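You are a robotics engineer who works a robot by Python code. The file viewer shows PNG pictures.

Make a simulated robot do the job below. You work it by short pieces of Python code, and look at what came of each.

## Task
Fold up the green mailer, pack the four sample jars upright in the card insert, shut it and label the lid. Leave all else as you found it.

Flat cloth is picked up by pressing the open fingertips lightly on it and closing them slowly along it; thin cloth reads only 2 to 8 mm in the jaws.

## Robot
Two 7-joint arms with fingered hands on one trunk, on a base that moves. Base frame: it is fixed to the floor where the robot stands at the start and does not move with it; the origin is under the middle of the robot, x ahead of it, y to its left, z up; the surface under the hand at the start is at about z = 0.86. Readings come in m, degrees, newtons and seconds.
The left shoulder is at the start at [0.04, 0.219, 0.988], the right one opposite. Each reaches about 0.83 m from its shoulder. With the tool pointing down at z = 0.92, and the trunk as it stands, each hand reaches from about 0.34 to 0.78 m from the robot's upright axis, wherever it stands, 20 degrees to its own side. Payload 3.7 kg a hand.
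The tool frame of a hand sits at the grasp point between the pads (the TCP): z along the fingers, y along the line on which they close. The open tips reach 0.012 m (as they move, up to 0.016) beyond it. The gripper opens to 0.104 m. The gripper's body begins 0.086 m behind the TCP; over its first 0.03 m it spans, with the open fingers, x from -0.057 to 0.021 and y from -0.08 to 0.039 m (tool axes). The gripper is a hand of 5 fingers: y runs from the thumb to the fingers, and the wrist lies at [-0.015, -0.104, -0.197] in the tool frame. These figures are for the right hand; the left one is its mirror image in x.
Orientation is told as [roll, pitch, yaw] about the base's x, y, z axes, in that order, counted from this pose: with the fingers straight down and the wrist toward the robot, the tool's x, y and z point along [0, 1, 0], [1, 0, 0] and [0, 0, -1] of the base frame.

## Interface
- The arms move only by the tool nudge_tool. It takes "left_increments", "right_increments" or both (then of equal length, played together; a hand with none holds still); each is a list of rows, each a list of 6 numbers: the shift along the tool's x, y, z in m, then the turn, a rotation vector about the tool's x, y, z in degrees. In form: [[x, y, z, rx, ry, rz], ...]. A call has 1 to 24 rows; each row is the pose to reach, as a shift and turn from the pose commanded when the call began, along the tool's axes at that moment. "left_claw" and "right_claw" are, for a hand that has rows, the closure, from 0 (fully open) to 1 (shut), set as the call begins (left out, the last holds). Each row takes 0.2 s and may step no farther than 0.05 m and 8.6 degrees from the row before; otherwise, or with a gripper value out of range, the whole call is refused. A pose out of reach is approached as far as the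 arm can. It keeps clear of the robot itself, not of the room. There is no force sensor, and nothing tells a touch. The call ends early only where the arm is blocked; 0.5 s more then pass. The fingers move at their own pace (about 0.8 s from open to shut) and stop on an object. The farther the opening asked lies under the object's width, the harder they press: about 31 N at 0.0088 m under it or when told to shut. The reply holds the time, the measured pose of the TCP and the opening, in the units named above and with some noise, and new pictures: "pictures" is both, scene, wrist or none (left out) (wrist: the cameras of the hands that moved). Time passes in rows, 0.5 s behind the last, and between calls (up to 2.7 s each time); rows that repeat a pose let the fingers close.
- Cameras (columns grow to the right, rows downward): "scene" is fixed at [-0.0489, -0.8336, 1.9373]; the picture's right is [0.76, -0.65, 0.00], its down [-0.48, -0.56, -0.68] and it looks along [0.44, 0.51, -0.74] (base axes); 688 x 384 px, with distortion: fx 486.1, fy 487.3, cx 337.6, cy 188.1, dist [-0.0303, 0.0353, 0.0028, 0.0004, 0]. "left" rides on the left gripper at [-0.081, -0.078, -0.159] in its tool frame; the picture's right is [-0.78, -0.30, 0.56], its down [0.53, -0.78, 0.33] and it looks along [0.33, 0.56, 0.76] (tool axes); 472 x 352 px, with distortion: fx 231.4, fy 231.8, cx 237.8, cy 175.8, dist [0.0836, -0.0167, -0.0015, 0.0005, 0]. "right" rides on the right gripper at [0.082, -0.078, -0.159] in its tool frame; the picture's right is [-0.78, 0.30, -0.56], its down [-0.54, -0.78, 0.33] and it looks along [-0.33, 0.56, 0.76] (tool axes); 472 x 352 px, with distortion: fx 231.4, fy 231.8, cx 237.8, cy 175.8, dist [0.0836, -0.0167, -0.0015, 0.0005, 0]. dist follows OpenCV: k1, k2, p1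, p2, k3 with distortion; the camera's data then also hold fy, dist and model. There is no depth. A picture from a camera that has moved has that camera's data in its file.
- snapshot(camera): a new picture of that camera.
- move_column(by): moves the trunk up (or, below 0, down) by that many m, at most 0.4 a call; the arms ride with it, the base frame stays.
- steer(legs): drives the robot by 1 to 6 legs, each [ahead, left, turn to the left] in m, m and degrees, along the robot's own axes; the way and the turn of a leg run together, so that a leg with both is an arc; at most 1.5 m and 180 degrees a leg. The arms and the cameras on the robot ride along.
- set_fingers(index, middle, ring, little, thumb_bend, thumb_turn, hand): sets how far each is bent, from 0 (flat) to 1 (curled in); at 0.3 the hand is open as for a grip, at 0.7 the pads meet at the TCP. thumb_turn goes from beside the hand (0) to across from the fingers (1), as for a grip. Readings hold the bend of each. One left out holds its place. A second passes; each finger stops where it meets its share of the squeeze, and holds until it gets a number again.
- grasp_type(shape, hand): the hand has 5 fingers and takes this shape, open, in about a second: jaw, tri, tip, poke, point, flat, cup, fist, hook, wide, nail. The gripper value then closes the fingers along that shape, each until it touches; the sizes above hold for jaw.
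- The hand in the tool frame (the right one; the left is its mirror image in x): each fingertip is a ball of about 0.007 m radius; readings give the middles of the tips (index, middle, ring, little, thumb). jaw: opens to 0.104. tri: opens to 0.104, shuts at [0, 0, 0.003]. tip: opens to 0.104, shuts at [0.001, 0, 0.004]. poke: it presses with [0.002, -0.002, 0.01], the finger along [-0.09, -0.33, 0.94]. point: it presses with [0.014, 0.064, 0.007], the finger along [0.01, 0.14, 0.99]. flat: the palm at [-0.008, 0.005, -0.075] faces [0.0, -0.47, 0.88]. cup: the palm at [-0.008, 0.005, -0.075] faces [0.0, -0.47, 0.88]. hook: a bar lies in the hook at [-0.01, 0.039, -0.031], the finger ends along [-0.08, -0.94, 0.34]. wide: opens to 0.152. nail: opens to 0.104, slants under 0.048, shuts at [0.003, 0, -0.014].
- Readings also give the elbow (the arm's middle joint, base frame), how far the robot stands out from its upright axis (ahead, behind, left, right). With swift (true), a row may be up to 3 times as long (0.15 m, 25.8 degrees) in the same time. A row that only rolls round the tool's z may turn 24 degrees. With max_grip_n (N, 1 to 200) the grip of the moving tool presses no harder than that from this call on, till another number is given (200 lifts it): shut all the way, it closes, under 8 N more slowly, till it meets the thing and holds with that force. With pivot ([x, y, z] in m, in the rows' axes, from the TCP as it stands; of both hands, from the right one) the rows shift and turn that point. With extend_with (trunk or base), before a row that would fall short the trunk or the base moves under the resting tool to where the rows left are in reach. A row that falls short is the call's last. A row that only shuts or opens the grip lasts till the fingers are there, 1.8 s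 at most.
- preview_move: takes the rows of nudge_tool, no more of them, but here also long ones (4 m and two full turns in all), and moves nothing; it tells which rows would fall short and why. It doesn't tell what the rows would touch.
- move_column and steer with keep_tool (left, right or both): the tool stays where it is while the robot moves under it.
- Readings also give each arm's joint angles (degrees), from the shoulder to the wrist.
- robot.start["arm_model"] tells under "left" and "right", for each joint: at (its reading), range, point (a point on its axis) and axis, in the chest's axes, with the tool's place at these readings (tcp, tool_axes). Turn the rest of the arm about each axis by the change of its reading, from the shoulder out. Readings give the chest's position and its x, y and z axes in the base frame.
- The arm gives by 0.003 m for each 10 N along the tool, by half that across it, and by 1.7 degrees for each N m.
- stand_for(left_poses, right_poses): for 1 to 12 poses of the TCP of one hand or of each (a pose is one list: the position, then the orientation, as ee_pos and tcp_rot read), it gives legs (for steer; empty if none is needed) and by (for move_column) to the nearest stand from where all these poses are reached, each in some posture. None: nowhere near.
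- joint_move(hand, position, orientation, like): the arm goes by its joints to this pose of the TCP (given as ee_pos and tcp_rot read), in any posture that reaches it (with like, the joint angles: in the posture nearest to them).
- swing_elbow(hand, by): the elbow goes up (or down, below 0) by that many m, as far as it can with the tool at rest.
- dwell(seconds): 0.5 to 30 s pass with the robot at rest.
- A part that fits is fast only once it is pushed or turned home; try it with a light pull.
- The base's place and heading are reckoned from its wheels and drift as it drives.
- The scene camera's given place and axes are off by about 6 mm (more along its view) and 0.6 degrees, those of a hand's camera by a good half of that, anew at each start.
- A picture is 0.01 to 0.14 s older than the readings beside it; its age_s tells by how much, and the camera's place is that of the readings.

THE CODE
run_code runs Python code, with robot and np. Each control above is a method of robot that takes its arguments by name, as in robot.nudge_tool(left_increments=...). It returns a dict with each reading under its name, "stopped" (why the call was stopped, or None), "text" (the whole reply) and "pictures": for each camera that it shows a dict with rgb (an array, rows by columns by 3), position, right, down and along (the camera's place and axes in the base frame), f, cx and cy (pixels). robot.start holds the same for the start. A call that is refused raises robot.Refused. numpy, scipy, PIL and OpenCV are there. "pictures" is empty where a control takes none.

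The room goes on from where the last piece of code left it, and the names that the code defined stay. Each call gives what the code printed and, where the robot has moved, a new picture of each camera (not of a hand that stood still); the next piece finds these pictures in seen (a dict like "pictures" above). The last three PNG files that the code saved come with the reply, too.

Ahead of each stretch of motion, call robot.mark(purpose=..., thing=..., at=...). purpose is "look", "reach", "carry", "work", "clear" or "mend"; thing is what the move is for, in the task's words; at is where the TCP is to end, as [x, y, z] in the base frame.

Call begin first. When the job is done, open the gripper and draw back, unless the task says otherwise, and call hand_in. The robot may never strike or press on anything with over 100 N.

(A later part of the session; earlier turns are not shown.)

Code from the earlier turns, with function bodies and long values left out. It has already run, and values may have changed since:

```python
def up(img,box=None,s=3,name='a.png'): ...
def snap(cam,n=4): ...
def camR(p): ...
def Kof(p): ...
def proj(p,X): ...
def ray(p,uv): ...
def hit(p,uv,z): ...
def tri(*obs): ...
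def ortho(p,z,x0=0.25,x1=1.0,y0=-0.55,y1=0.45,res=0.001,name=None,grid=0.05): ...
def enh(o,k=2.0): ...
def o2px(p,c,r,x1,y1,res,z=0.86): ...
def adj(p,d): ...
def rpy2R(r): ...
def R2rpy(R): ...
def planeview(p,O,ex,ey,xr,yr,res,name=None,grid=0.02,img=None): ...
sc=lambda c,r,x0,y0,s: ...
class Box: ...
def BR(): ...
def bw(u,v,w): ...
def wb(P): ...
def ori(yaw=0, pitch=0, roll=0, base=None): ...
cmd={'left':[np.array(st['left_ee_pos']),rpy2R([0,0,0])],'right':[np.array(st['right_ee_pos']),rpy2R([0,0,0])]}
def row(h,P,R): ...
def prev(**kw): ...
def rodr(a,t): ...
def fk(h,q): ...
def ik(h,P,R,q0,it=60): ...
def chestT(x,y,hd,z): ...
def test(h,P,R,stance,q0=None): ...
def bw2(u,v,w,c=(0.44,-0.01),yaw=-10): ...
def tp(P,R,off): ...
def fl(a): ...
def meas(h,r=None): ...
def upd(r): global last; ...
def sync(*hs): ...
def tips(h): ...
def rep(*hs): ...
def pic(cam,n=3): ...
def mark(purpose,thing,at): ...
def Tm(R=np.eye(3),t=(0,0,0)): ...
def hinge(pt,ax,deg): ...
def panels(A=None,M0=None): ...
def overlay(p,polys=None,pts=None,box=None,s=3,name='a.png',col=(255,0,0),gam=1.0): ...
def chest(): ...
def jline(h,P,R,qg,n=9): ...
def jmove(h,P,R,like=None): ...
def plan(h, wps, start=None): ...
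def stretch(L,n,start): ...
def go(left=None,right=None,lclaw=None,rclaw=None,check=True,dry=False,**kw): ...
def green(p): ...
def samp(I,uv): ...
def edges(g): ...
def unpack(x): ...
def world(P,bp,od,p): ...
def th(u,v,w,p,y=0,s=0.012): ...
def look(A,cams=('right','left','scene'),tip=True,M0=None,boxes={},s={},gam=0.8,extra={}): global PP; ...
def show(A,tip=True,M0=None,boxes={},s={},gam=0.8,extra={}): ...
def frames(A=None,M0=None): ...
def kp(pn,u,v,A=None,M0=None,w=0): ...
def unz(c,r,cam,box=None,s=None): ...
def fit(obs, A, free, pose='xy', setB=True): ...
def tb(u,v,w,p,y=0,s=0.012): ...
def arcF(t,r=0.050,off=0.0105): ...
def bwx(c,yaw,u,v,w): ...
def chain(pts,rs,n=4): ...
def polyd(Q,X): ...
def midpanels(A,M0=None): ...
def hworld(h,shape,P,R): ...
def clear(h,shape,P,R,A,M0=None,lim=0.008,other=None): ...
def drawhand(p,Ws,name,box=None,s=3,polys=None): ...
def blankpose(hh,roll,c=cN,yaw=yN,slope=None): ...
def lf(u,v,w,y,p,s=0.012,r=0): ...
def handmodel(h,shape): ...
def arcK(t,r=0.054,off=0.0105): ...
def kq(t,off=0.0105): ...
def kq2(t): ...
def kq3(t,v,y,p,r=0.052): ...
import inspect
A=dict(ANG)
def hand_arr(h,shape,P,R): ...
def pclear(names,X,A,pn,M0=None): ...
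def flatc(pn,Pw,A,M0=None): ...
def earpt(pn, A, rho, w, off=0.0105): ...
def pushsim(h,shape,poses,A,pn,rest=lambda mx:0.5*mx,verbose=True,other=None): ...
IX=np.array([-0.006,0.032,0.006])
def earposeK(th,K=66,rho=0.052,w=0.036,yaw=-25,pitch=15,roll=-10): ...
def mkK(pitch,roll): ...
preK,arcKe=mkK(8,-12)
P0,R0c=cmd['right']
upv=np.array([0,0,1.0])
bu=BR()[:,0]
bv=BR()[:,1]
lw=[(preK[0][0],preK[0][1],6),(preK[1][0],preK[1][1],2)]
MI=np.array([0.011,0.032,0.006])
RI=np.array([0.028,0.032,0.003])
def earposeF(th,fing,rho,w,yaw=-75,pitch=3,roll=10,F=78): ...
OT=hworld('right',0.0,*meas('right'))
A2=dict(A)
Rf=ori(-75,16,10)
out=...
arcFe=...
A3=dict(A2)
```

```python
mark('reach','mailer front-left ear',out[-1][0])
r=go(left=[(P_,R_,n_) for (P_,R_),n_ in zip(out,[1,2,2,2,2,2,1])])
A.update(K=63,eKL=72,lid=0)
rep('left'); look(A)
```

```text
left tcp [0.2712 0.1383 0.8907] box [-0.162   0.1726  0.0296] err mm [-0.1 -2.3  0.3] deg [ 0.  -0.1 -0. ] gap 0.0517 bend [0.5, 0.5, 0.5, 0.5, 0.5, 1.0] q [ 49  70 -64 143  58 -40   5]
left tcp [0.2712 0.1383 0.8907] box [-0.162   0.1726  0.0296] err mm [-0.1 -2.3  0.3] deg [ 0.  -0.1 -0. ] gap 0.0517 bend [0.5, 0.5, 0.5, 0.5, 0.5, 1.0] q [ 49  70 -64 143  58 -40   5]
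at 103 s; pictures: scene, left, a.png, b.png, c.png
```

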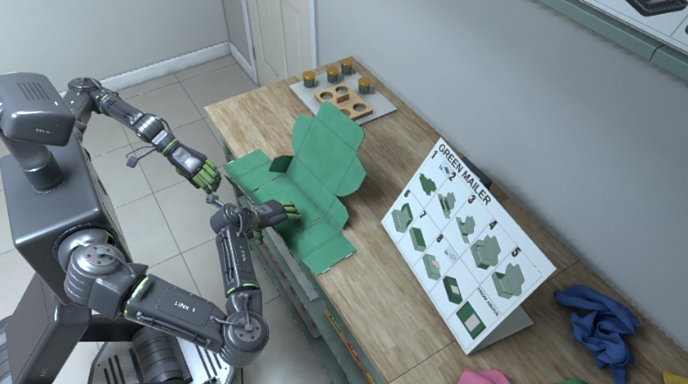

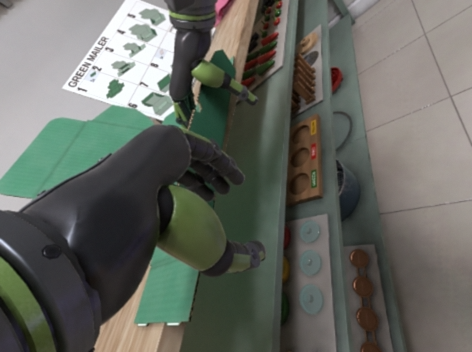

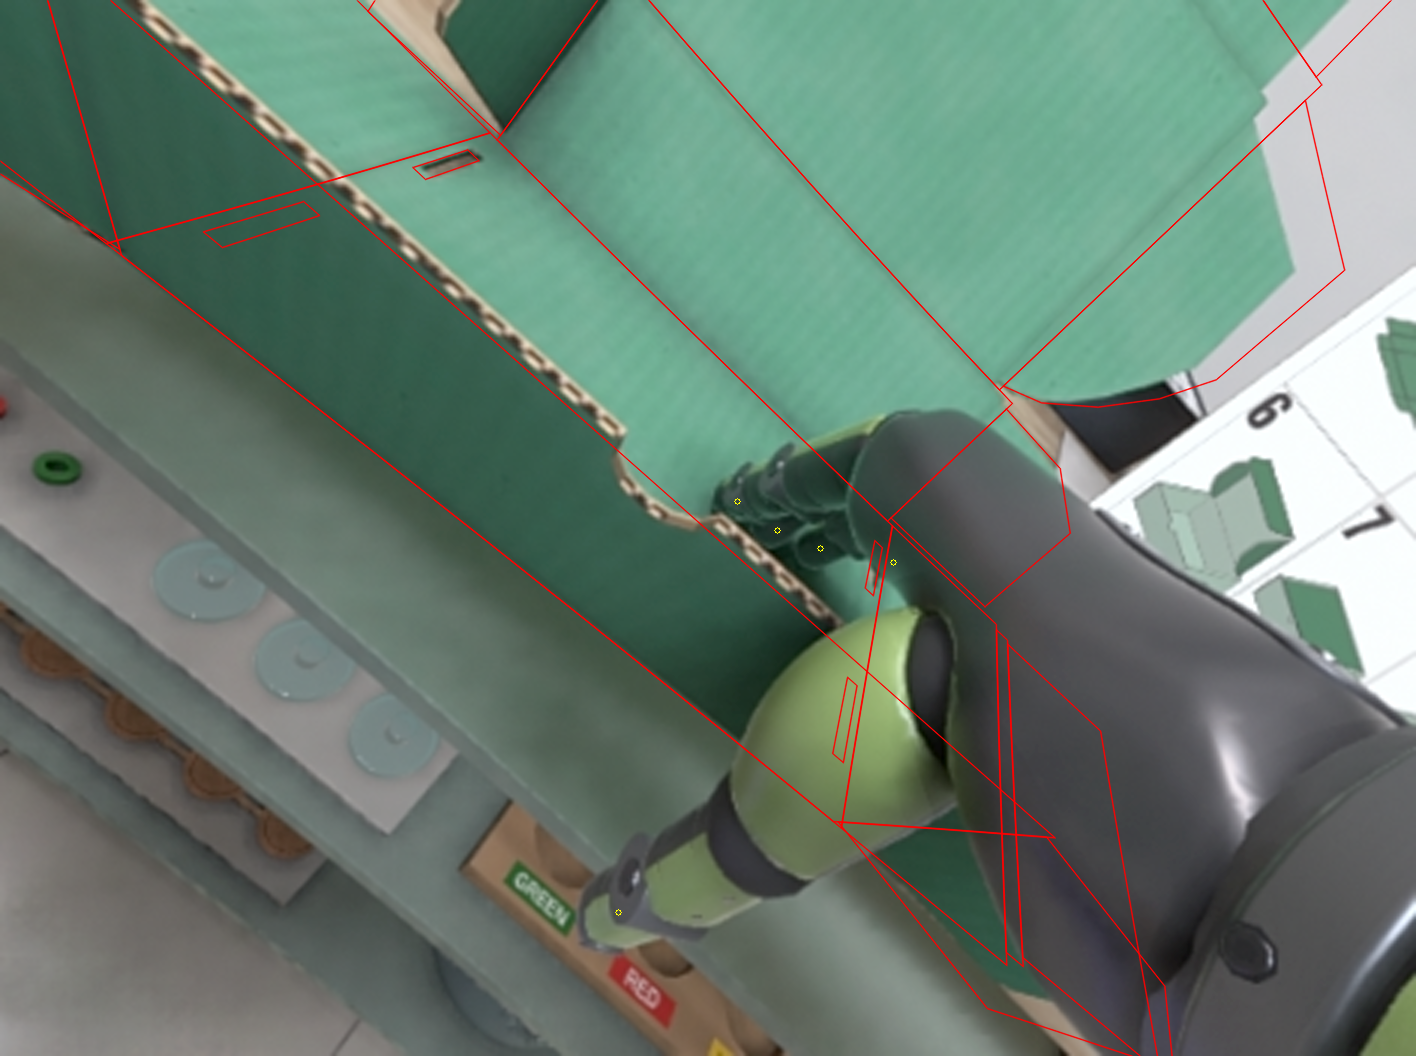

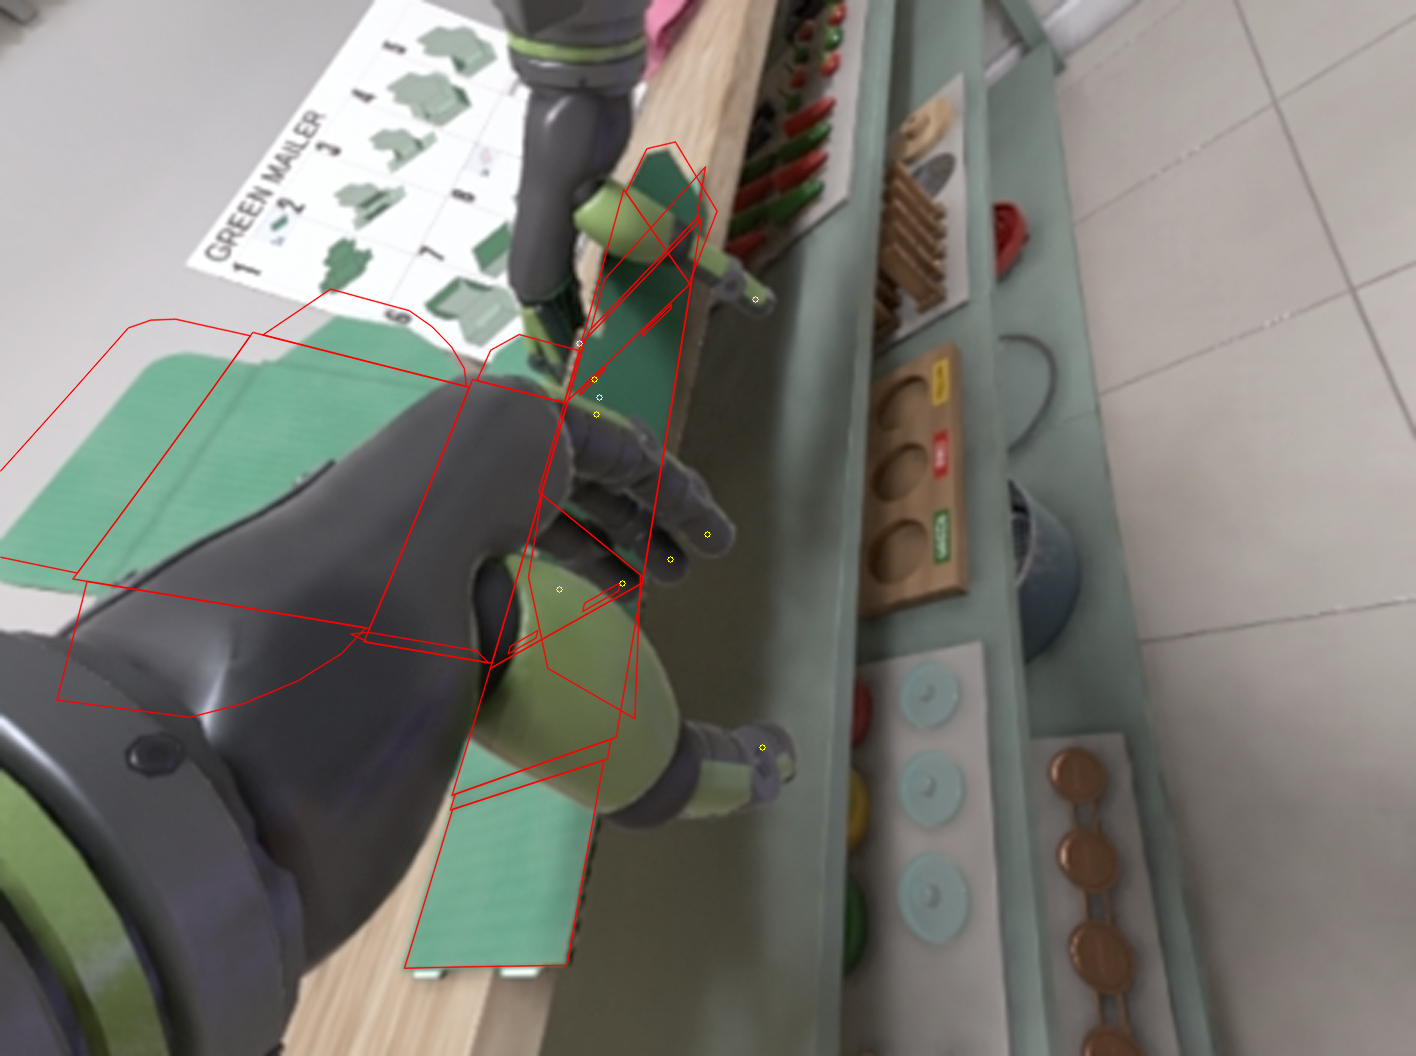

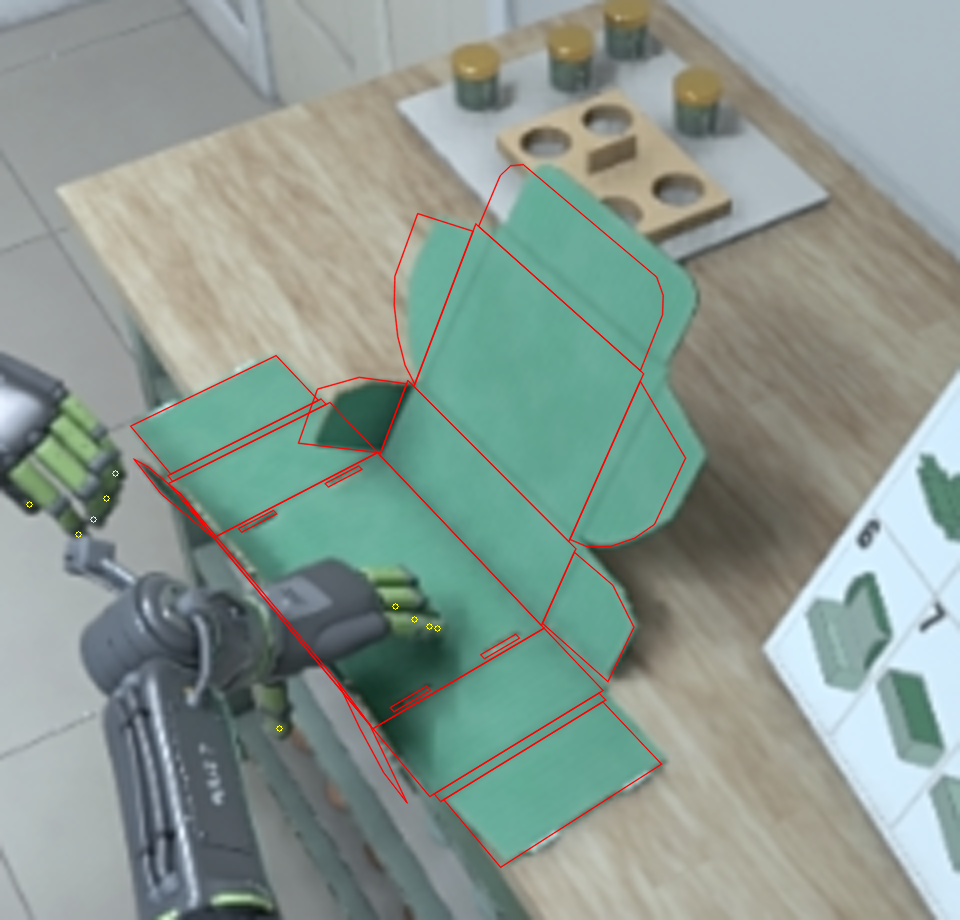

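```python
A.update(K=55,eKL=52)
A_,M_=fit([('right','eKL',0.0735,0.1715,(443,32)),('scene','eKL',0.0735,0.1715,(316,441)),('scene','eKL',0.1218,0.1715,(335,390)),('scene','fL',0.252,0.156,(440,215)),('right','fR',0.252,-0.156,(1295,270)),('left','fR',0.252,-0.156,(340,318)),('scene','fR',0.252,-0.156,(706,458))],A,['K','eKL','lid'],pose=None)
A=A_
r=robot.dwell(seconds=3); upd(r)
look(A,cams=('right','scene'))
```

```text
d [ 0.  0.  0.  0. -0. -0.] {'K': 54.4, 'eKL': 86.9, 'lid': 2.9} res [0.1 1.5 1.  0.3 1.9 1.9 0.3]
at 109 s; pictures: scene, a.png, b.png
```

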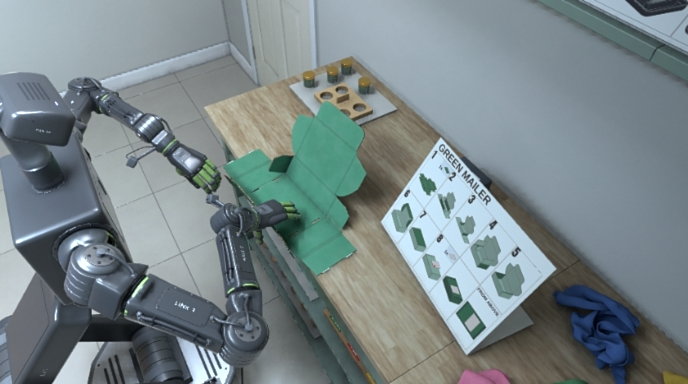

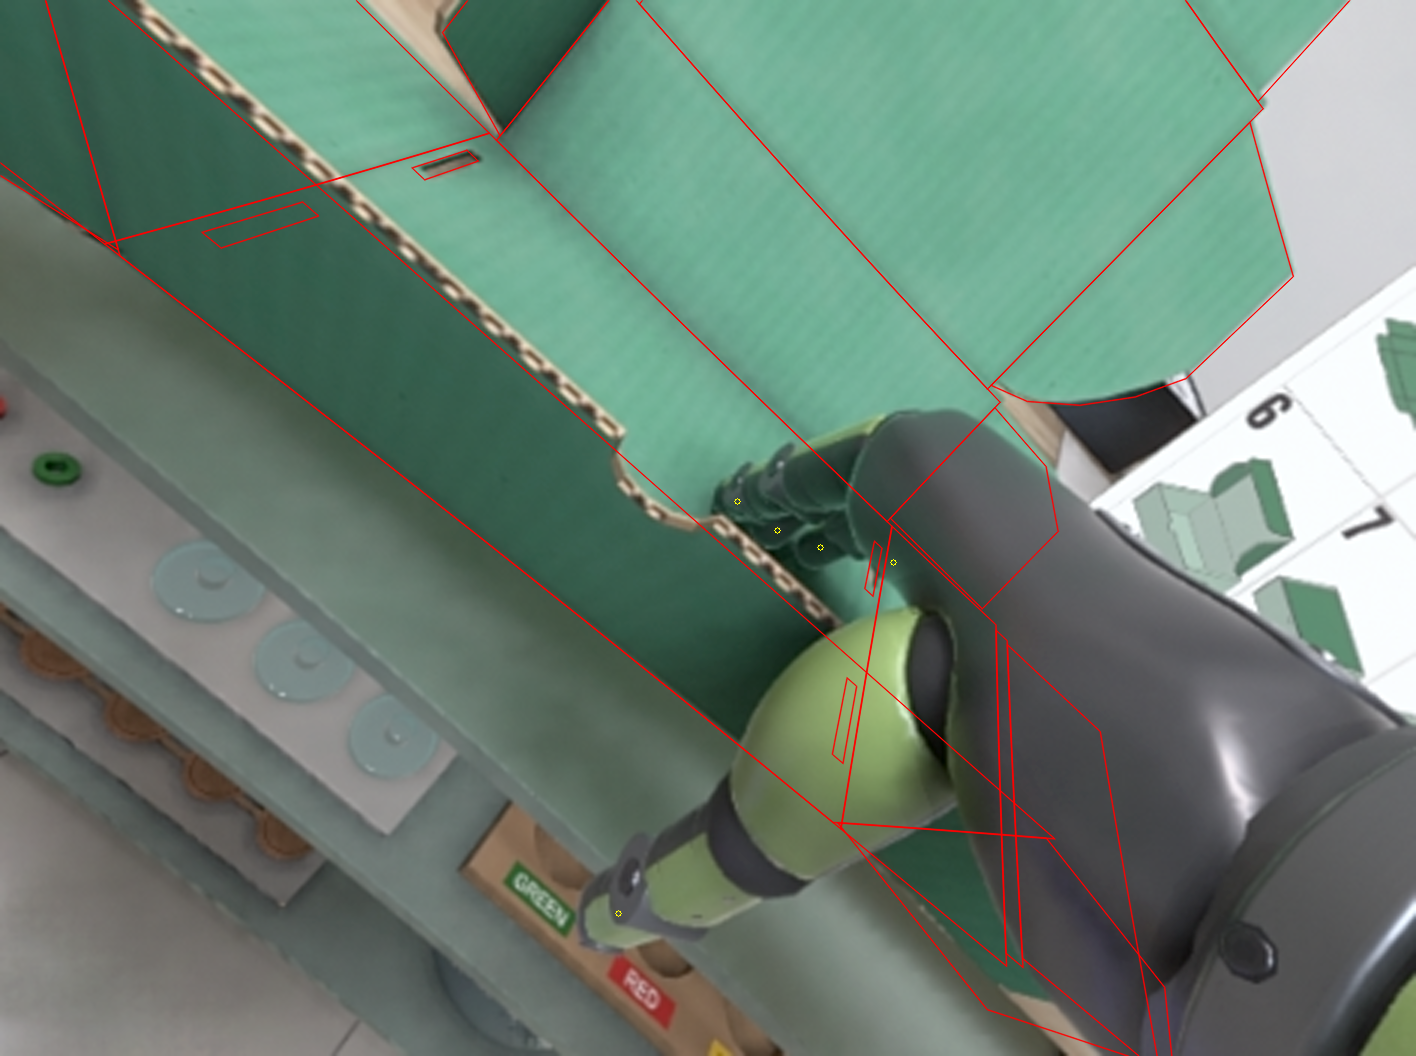

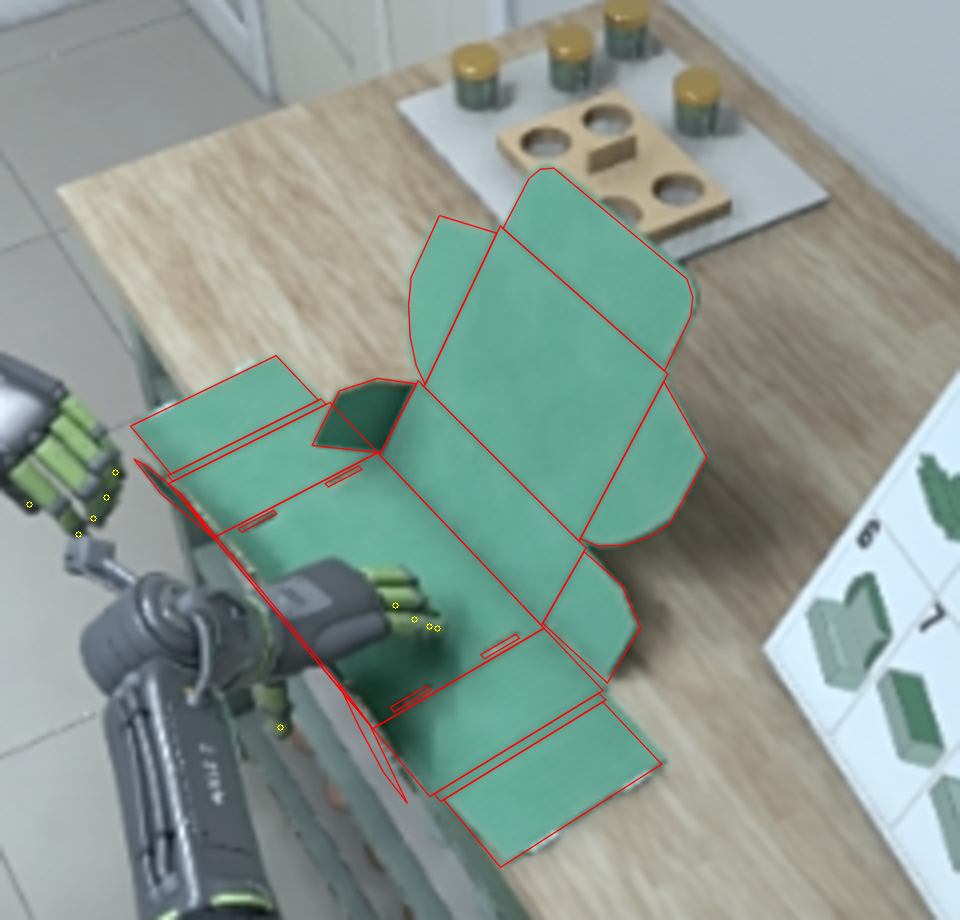

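```python
mark('work','mailer front-left ear',arcFe[-2][0])
r=go(left=[(P_,R_,2 if i<4 else 1) for i,(P_,R_) in enumerate(arcFe[:-1])]+[((arcFe[-2][0]+arcFe[-1][0])/2,arcFe[-1][1],1)])
A.update(eFL=148)
rep('left'); look(A)
```

```text
left tcp [0.3811 0.055  0.8947] box [-0.0472  0.0963  0.0336] err mm [ 1.8 -2.8  2.2] deg [-0.2 -0.3  0. ] gap 0.0521 bend [0.5, 0.5, 0.5, 0.5, 0.5, 1.0] q [ 61  47 -68 118  65 -46  -2]
left tcp [0.3811 0.055  0.8947] box [-0.0472  0.0963  0.0336] err mm [ 1.8 -2.8  2.2] deg [-0.2 -0.3  0. ] gap 0.0521 bend [0.5, 0.5, 0.5, 0.5, 0.5, 1.0] q [ 61  47 -68 118  65 -46  -2]
at 116 s; pictures: scene, left, a.png, b.png, c.png
```

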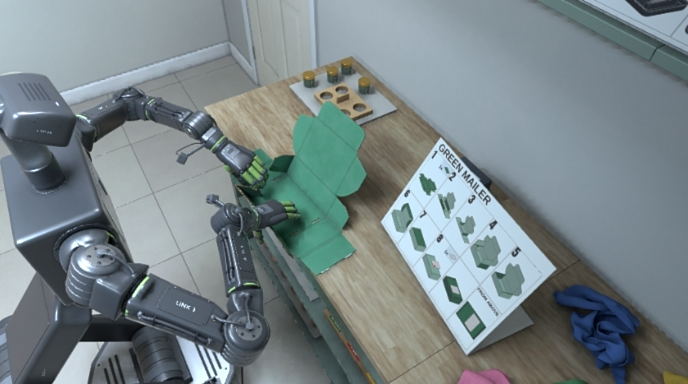

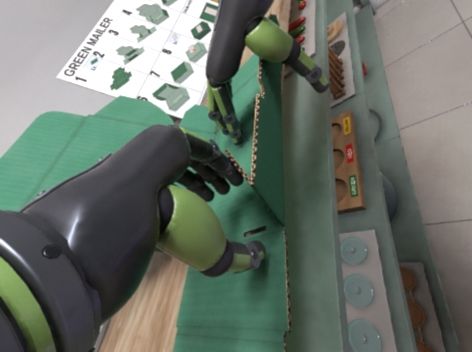

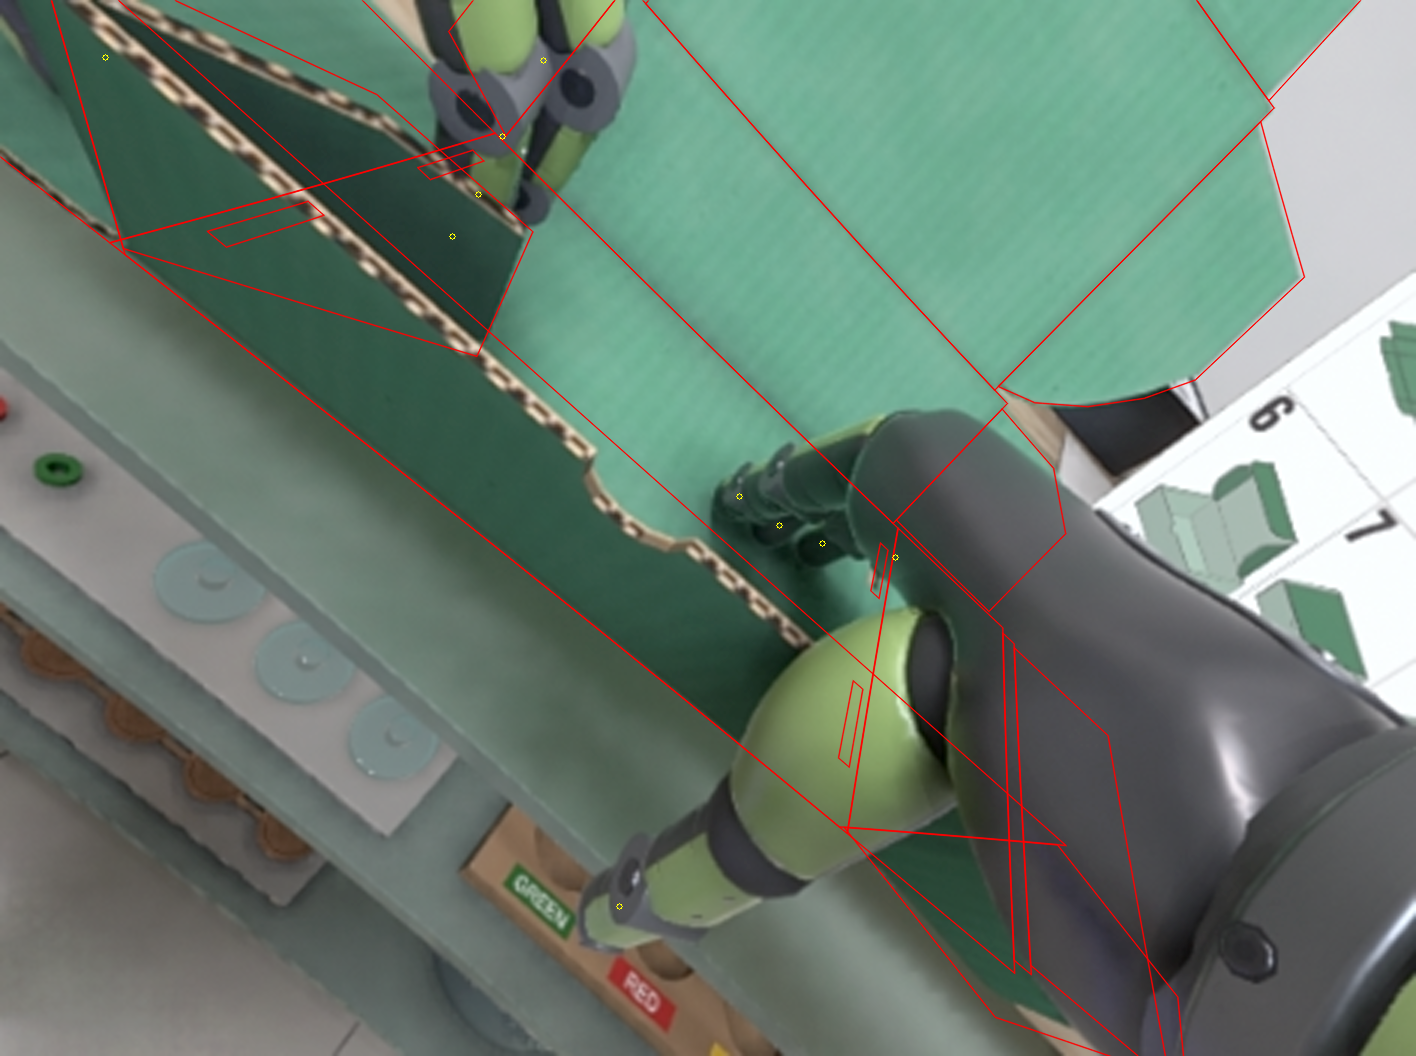

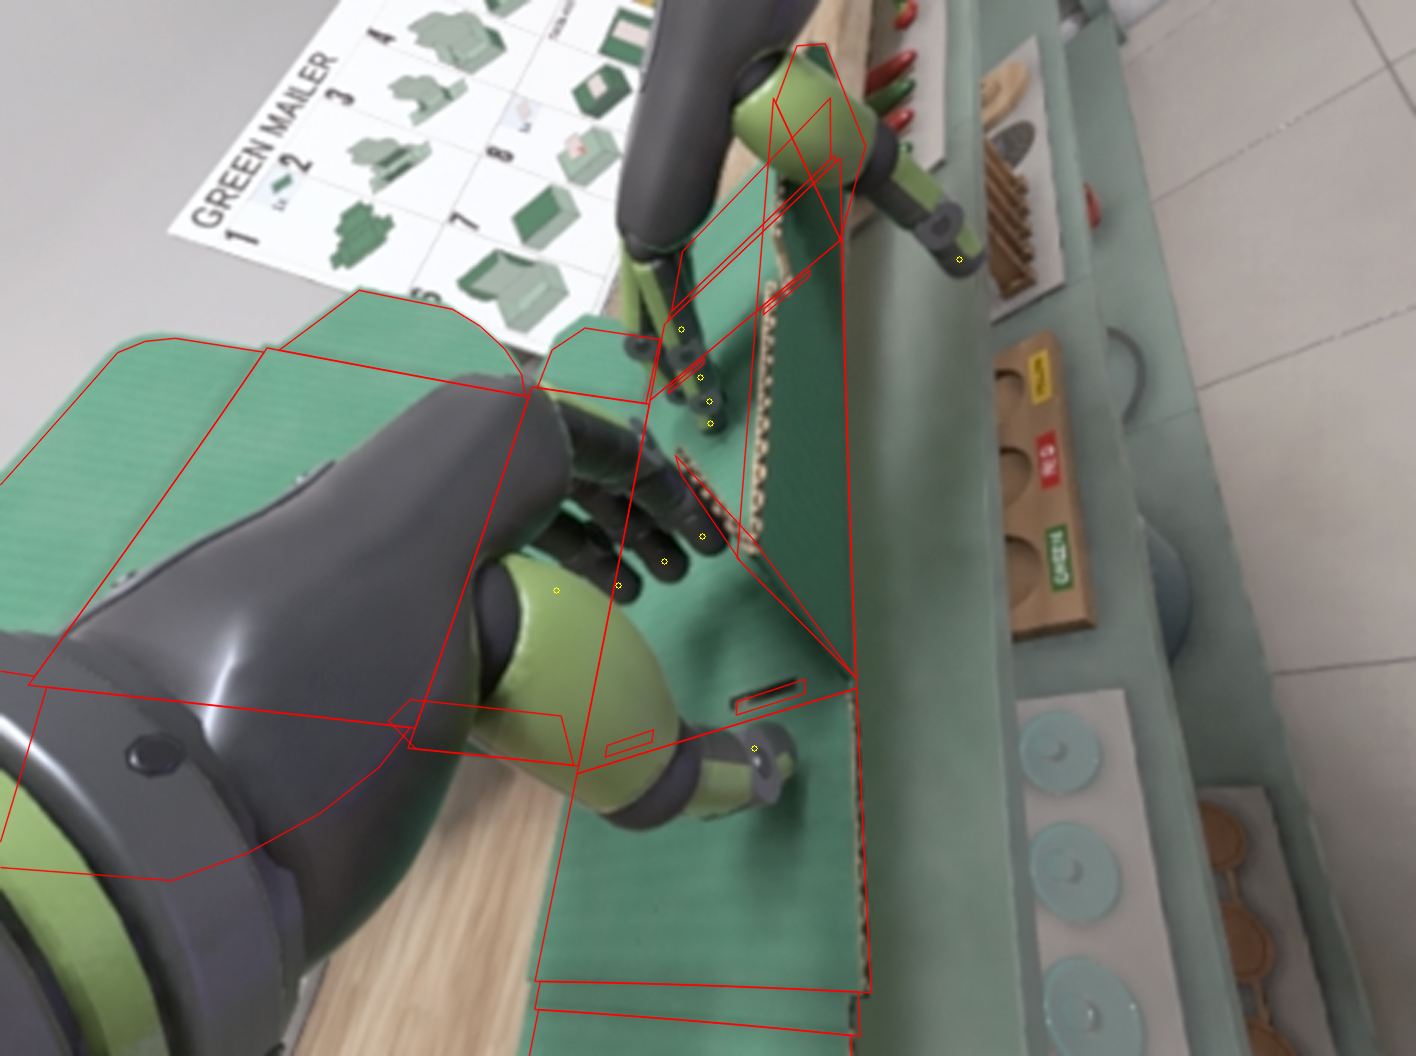

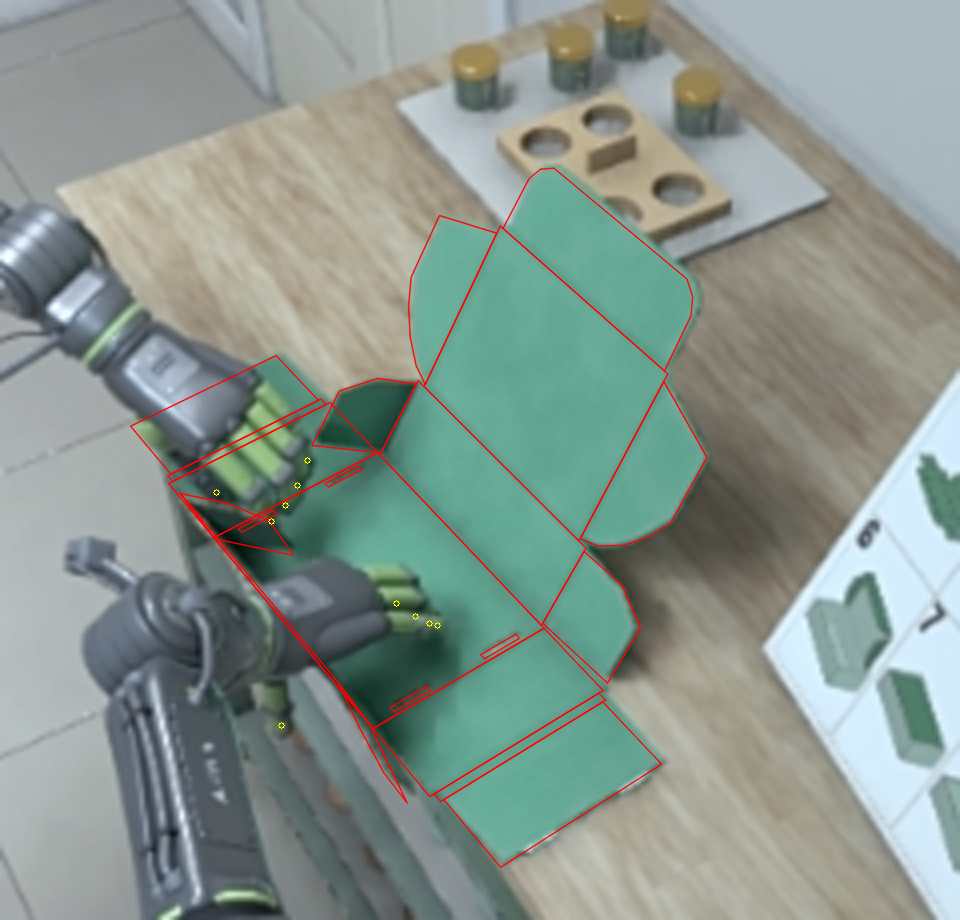

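```python
rep()
A_,M_=fit([('right','F',-0.1383,0.011,(592,455)),('right','F',-0.1383,-0.011,(686,543)),('right','eFL',-0.1218,0.1715,(527,234)),('left','F',-0.1383,0.1046,(752,548))],A,['F','eFL'],pose=None)
A=A_
ps=PP['scene']
b0=hit(ps,*unz(763,650,'scene'),0.858) if True else None
b1=hit(ps,468,352,0.858)
print(b0,b1,wb(b0),wb(b1))
b3=np.array([0.73,-0.30,1.124]); BOARD=np.array([b0,b1,b1+b3-b0,b3])
def bclear(h,shape,P,R):
    n_,X=hand_arr(h,shape,P,R); d=polyd(BOARD,X[:,:3])-X[:,3]; i=int(np.argmin(d)); return round(d[i]*1000),n_[i]
# left: retrace and press on the wing
RLp=ori(-85,0,0)
PLp=bw(0.02,0.197,0.0135)
lw=[earposeF(125,IX,0.05,0.035,pitch=14,F=70),earposeF(97,IX,0.05,0.035,pitch=11,roll=8,F=70),(tp(bw(-0.005,0.15,0.028),ori(-82,4,3),IX),ori(-82,4,3)),(PLp+0.008*upv,RLp),(PLp-0.008*upv,RLp)]
A2=dict(A); A2.update(eFL=88)
for P_,R_ in lw: print(np.round(wb(P_),3),clear('left',0.5,P_,R_,A2,lim=0.012))
A2['K']=91; print(clear('left',0.5,PLp,RLp,A2,lim=0.02))
# right: exit pushing the front wall
P0,R0c=cmd['right']
rex=[(P0+0.018*upv,R0c),(P0+0.042*upv+0.024*bu,R0c),(P0+0.055*upv+0.036*bu,R0c),(P0+0.08*upv+0.026*bu,R0c),(P0+0.105*upv+0.026*bu-0.02*bv,ori(14,10,3))]
A2=dict(A); A2.update(eFL=88,F=68)
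pushsim('right',0.0,rex,A2,'F',rest=lambda m:0)
```

```text
left tcp [0.3811 0.055  0.8947] box [-0.0472  0.0963  0.0336] err mm [ 1.8 -2.8  2.2] deg [-0.2 -0.3  0. ] gap 0.0521 bend [0.5, 0.5, 0.5, 0.5, 0.5, 1.0] q [ 61  47 -68 118  65 -46  -2]
right tcp [ 0.3615 -0.0891  0.861 ] box [-0.0578 -0.0487 -0.0001] err mm [3.  0.6 7.4] deg [ 0.3 -2.2 -0.2] gap 0.0975 bend [0.3, 0.3, 0.3, 0.3, 0.34, 0.97] q [ 61  47 -76 127  26 -72  66]
d [ 0.  0. -0.  0. -0.  0.] {'F': 70.1, 'eFL': 148.4} res [2.2 4.5 0.4 2. ]
Traceback (most recent call last):
  File "code69", line 5, in <module>
    b0=hit(ps,*unz(763,650,'scene'),0.858) if True else None
       ~~~^^^^^^^^^^^^^^^^^^^^^^^^^^^^^^^^
TypeError: hit() takes 3 positional arguments but 4 were given
at 116 s; pictures: none, as the robot has not moved
```

```python
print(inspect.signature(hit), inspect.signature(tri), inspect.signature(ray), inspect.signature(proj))
b0=hit(ps,unz(763,650,'scene'),0.858); b1=hit(ps,(468,352),0.858)
print(b0,b1,wb(b0),wb(b1))
b3=np.array([0.73,-0.30,1.124]); BOARD=np.array([b0,b1,b1+b3-b0,b3])
def bclear(h,shape,P,R):
    n_,X=hand_arr(h,shape,P,R); d=polyd(BOARD,X[:,:3])-X[:,3]; i=int(np.argmin(d)); return round(d[i]*1000),n_[i]
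RLp=ori(-85,0,0)
PLp=bw(0.02,0.197,0.0135)
lw=[earposeF(125,IX,0.05,0.035,pitch=14,F=70),earposeF(97,IX,0.05,0.035,pitch=11,roll=8,F=70),(tp(bw(-0.005,0.15,0.028),ori(-82,4,3),IX),ori(-82,4,3)),(PLp+0.008*upv,RLp),(PLp-0.008*upv,RLp)]
A2=dict(A); A2.update(eFL=88)
for P_,R_ in lw: print(np.round(wb(P_),3),clear('left',0.5,P_,R_,A2,lim=0.012))
A2['K']=91; print(clear('left',0.5,PLp,RLp,A2,lim=0.02))
P0,R0c=cmd['right']
rex=[(P0+0.018*upv,R0c),(P0+0.042*upv+0.024*bu,R0c),(P0+0.055*upv+0.036*bu,R0c),(P0+0.08*upv+0.026*bu,R0c),(P0+0.105*upv+0.026*bu-0.02*bv,ori(14,10,3))]
A2=dict(A); A2.update(eFL=88,F=70)
pushsim('right',0.0,rex,A2,'F',rest=lambda m:0)
```

```text
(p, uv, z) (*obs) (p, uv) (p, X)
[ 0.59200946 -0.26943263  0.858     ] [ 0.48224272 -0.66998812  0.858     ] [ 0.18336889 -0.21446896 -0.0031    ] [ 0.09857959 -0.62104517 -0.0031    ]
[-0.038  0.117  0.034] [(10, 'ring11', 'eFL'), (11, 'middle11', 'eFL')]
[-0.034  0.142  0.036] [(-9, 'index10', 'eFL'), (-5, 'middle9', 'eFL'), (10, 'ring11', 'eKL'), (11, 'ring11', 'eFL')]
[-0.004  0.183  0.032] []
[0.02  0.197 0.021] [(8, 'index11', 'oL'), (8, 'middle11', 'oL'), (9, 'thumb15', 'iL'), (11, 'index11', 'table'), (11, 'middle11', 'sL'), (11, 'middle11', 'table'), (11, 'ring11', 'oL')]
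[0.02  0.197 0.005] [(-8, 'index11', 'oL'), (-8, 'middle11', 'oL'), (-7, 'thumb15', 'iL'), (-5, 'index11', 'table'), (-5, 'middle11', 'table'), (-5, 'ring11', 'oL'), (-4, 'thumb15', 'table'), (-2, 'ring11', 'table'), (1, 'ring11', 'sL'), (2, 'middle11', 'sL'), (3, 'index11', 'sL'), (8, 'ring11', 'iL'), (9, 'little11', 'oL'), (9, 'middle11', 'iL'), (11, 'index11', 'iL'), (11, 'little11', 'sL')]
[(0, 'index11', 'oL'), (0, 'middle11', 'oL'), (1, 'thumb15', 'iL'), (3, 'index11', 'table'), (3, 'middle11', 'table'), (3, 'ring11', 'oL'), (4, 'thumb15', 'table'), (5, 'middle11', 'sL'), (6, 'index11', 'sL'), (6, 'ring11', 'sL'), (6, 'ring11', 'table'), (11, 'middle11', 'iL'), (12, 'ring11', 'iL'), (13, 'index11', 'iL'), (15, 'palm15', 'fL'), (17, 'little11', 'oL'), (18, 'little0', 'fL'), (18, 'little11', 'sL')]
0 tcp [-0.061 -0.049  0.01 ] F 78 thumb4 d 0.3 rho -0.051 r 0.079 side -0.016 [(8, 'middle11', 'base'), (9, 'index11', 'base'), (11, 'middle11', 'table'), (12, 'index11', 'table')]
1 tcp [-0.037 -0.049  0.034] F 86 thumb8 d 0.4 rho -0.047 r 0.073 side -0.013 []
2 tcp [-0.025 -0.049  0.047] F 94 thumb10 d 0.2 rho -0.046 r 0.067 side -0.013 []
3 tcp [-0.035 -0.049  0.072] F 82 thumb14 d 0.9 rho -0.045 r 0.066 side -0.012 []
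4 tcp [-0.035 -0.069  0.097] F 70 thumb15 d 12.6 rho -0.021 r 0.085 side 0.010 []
at 116 s; pictures: none, as the robot has not moved
```

```python
IXr=np.array([0.006,0.032,0.006])
def earposeKR(th,K,rho,w,yaw=25,pitch=8,roll=12):
    A2=dict(A); A2.update(K=K,eKR=th); R=ori(yaw,pitch,roll)
    return tp(bw(*earpt('eKR',A2,rho,w)),R,IXr),R
rex=[(P0+0.017*upv,R0c),(P0+0.04*upv+0.004*bu,R0c),(P0+0.06*upv+0.009*bu,R0c),(P0+0.082*upv+0.003*bu,R0c),(P0+0.10*upv+0.02*bu-0.03*bv,ori(14,10,3))]
A2=dict(A); A2.update(eFL=88,F=70)
pushsim('right',0.5,rex,A2,'F',rest=lambda m:0)
Rk=ori(25,8,12)
preR=[(tp(bw(0.06,-0.17,0.07),ori(20,9,8),IXr),ori(20,9,8)),(tp(bw(0.112,-0.195,0.042),Rk,IXr),Rk),(tp(bw(0.135,-0.19,0.037),Rk,IXr),Rk),(tp(bw(0.132,-0.16,0.036),Rk,IXr),Rk)]
arcR=[earposeKR(t,K_,r_,w_,y_) for t,K_,r_,w_,y_ in [(0,58,0.052,.037,25),(22,62,0.05,.038,25),(45,65,0.048,.04,25),(65,65,0.046,.04,25),(85,64,0.047,.04,25),(105,63,0.048,.039,23),(120,61,0.049,.038,20),(135,59,0.05,.036,17),(147,57,0.05,.035,14)]]
OT=hworld('left',0.5,PLp,RLp)
for K_ in (54.4,75):
    A2=dict(A); A2.update(eFL=88,F=74,K=K_,eKR=-8); print('K',K_)
    pushsim('right',0.5,(rex[-1:]+preR+arcR)[:(99 if K_<70 else 11)],A2,'eKR',other=OT)
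print([bclear('right',0.5,*p_) for p_ in preR+arcR[:2]])
print(prev(right=rex+preR+arcR))
```

```text
0 tcp [-0.061 -0.049  0.009] F 83 thumb4 d 0.9 rho -0.051 r 0.076 side -0.019 [(2, 'index11', 'base'), (2, 'middle11', 'base'), (5, 'index11', 'table'), (5, 'middle11', 'table')]
1 tcp [-0.057 -0.049  0.032] F 79 thumb9 d 0.7 rho -0.049 r 0.067 side -0.014 []
2 tcp [-0.052 -0.049  0.052] F 88 thumb15 d 0.3 rho -0.050 r 0.042 side -0.010 []
3 tcp [-0.058 -0.049  0.074] F 84 thumb15 d 1.0 rho -0.050 r 0.065 side -0.011 []
4 tcp [-0.041 -0.079  0.092] F 70 thumb15 d 22.0 rho -0.018 r 0.077 side 0.027 []
K 54.4
0 tcp [-0.041 -0.079  0.092] eKR -8 ring11 d 107.5 rho -0.022 r 0.033 side 0.113 []
1 tcp [ 0.032 -0.187  0.07 ] eKR -8 middle11 d 47.2 rho 0.074 r 0.052 side 0.054 []
2 tcp [ 0.086 -0.215  0.042] eKR -8 index11 d 16.7 rho 0.091 r 0.058 side 0.004 []
3 tcp [ 0.109 -0.21   0.037] eKR -8 index11 d 23.6 rho 0.089 r 0.067 side -0.018 []
4 tcp [ 0.106 -0.18   0.036] eKR -8 index11 d 12.5 rho 0.059 r 0.065 side -0.021 [(10, 'index2', 'fR')]
5 tcp [ 0.081 -0.177  0.037] eKR 8 index9 d 0.5 rho 0.052 r 0.061 side -0.011 []
6 tcp [ 0.055 -0.175  0.038] eKR 35 index7 d 0.7 rho 0.056 r 0.057 side -0.012 []
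7 tcp [ 0.035 -0.166  0.04 ] eKR 55 index5 d 0.3 rho 0.063 r 0.056 side -0.011 []
8 tcp [ 0.023 -0.154  0.04 ] eKR 70 index5 d 0.7 rho 0.063 r 0.049 side -0.012 []
9 tcp [ 0.014 -0.139  0.04 ] eKR 86 index11 d 0.7 rho 0.050 r 0.014 side -0.011 []
10 tcp [ 0.009 -0.122  0.039] eKR 105 index11 d 0.6 rho 0.050 r 0.012 side -0.011 []
11 tcp [ 0.01  -0.107  0.038] eKR 120 index11 d 0.8 rho 0.050 r 0.012 side -0.011 []
12 tcp [ 0.014 -0.093  0.036] eKR 135 index11 d 0.8 rho 0.051 r 0.013 side -0.011 []
13 tcp [ 0.022 -0.083  0.035] eKR 147 index11 d 0.6 rho 0.050 r 0.017 side -0.011 []
K 75
0 tcp [-0.041 -0.079  0.092] eKR -8 ring11 d 88.7 rho -0.019 r 0.071 side 0.094 []
1 tcp [ 0.032 -0.187  0.07 ] eKR -8 middle11 d 29.8 rho 0.077 r 0.064 side 0.033 []
2 tcp [ 0.086 -0.215  0.042] eKR -8 index11 d 21.4 rho 0.093 r 0.051 side -0.016 []
3 tcp [ 0.109 -0.21   0.037] eKR -8 index11 d 36.9 rho 0.092 r 0.052 side -0.040 []
4 tcp [ 0.106 -0.18   0.036] eKR -8 thumb15 d 17.3 rho 0.087 r 0.027 side 0.015 []
5 tcp [ 0.081 -0.177  0.037] eKR -8 index9 d 6.3 rho 0.056 r 0.056 side -0.017 [(5, 'palm0', 'fR'), (10, 'index0', 'fR')]
6 tcp [ 0.055 -0.175  0.038] eKR 14 index7 d 0.8 rho 0.052 r 0.061 side -0.012 []
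7 tcp [ 0.035 -0.166  0.04 ] eKR 40 index7 d 0.5 rho 0.047 r 0.058 side -0.012 []
8 tcp [ 0.023 -0.154  0.04 ] eKR 62 index11 d 0.3 rho 0.041 r 0.033 side -0.011 []
9 tcp [ 0.014 -0.139  0.04 ] eKR 85 index11 d 0.6 rho 0.042 r 0.031 side -0.011 []
10 tcp [ 0.009 -0.122  0.039] eKR 107 index11 d 0.2 rho 0.043 r 0.029 side -0.010 []
[(124, 'little11'), (55, 'little11'), (34, 'little11'), (41, 'little11'), (64, 'little11'), (87, 'little11')]
every row is in reach
right fingertips at the last pose, as now bent (base frame): [[0.494, -0.111, 0.902], [0.499, -0.127, 0.898], [0.503, -0.143, 0.899], [0.501, -0.164, 0.914], [0.381, -0.138, 0.887]]
at 118 s; pictures: scene
```

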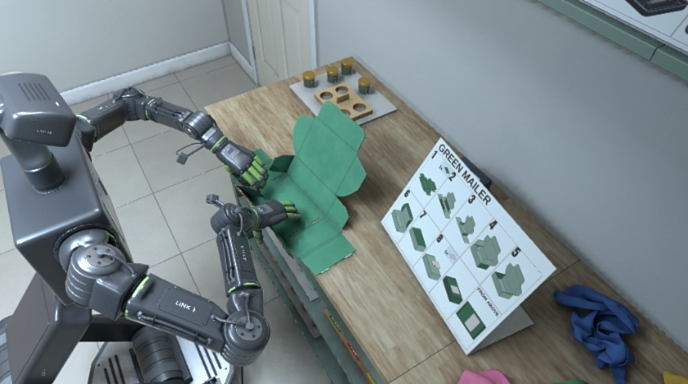

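```python
mark('reach','mailer (hold its left wing down)',PLp)
P0,R0c=cmd['right']
r=go(left=[(P_,R_,n_) for (P_,R_),n_ in zip(lw,[1,2,2,2,2])]+[(lw[-1][0],lw[-1][1],1)], right=[(P0,R0c,9),(rex[0][0]+0.002*upv,R0c,1)])
mark('reach','mailer back-right ear',preR[-1][0])
r=go(right=[(P_,R_,n_) for (P_,R_),n_ in zip(rex[1:]+preR,[2,2,2,1,3,2,1,2])],rclaw=0.5)
A.update(F=74,eFL=88)
rep(); look(A)
```

```text
left tcp [0.4573 0.1479 0.875 ] box [0.0231 0.1937 0.0139] err mm [ 3.1 -3.3  8.4] deg [ 0.  -0.3  0. ] gap 0.0521 bend [0.5, 0.5, 0.5, 0.5, 0.51, 1.0] q [ 70  44 -68  86  99 -68 -43]
right tcp [ 0.3585 -0.09    0.8721] box [-0.0608 -0.0498  0.011 ] err mm [ 0.  -0.4 -0.5] deg [ 0.1  0.  -0. ] gap 0.0969 bend [0.3, 0.3, 0.3, 0.3, 0.35, 0.97] q [ 64  46 -75 127  31 -74  64]
right tcp [ 0.5187 -0.2296  0.8971] box [ 0.1077 -0.1792  0.036 ] err mm [ 2.   0.9 -0.1] deg [ 0.1 -0.2  0.1] gap 0.0522 bend [0.5, 0.5, 0.5, 0.5, 0.49, 1.0] q [ 70  41 -62  66  91 -55 -13]
left tcp [0.4582 0.1478 0.8748] box [0.024  0.1937 0.0137] err mm [ 4.  -3.3  8.2] deg [-0.2 -0.4  0.1] gap 0.0518 bend [0.5, 0.5, 0.5, 0.5, 0.5, 1.0] q [ 70  44 -68  87  99 -68 -42]
right tcp [ 0.5187 -0.2296  0.8971] box [ 0.1077 -0.1792  0.036 ] err mm [ 2.   0.9 -0.1] deg [ 0.1 -0.2  0.1] gap 0.0522 bend [0.5, 0.5, 0.5, 0.5, 0.49, 1.0] q [ 70  41 -62  66  91 -55 -13]
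at 125 s; pictures: scene, right, left, a.png, b.png, c.png
```

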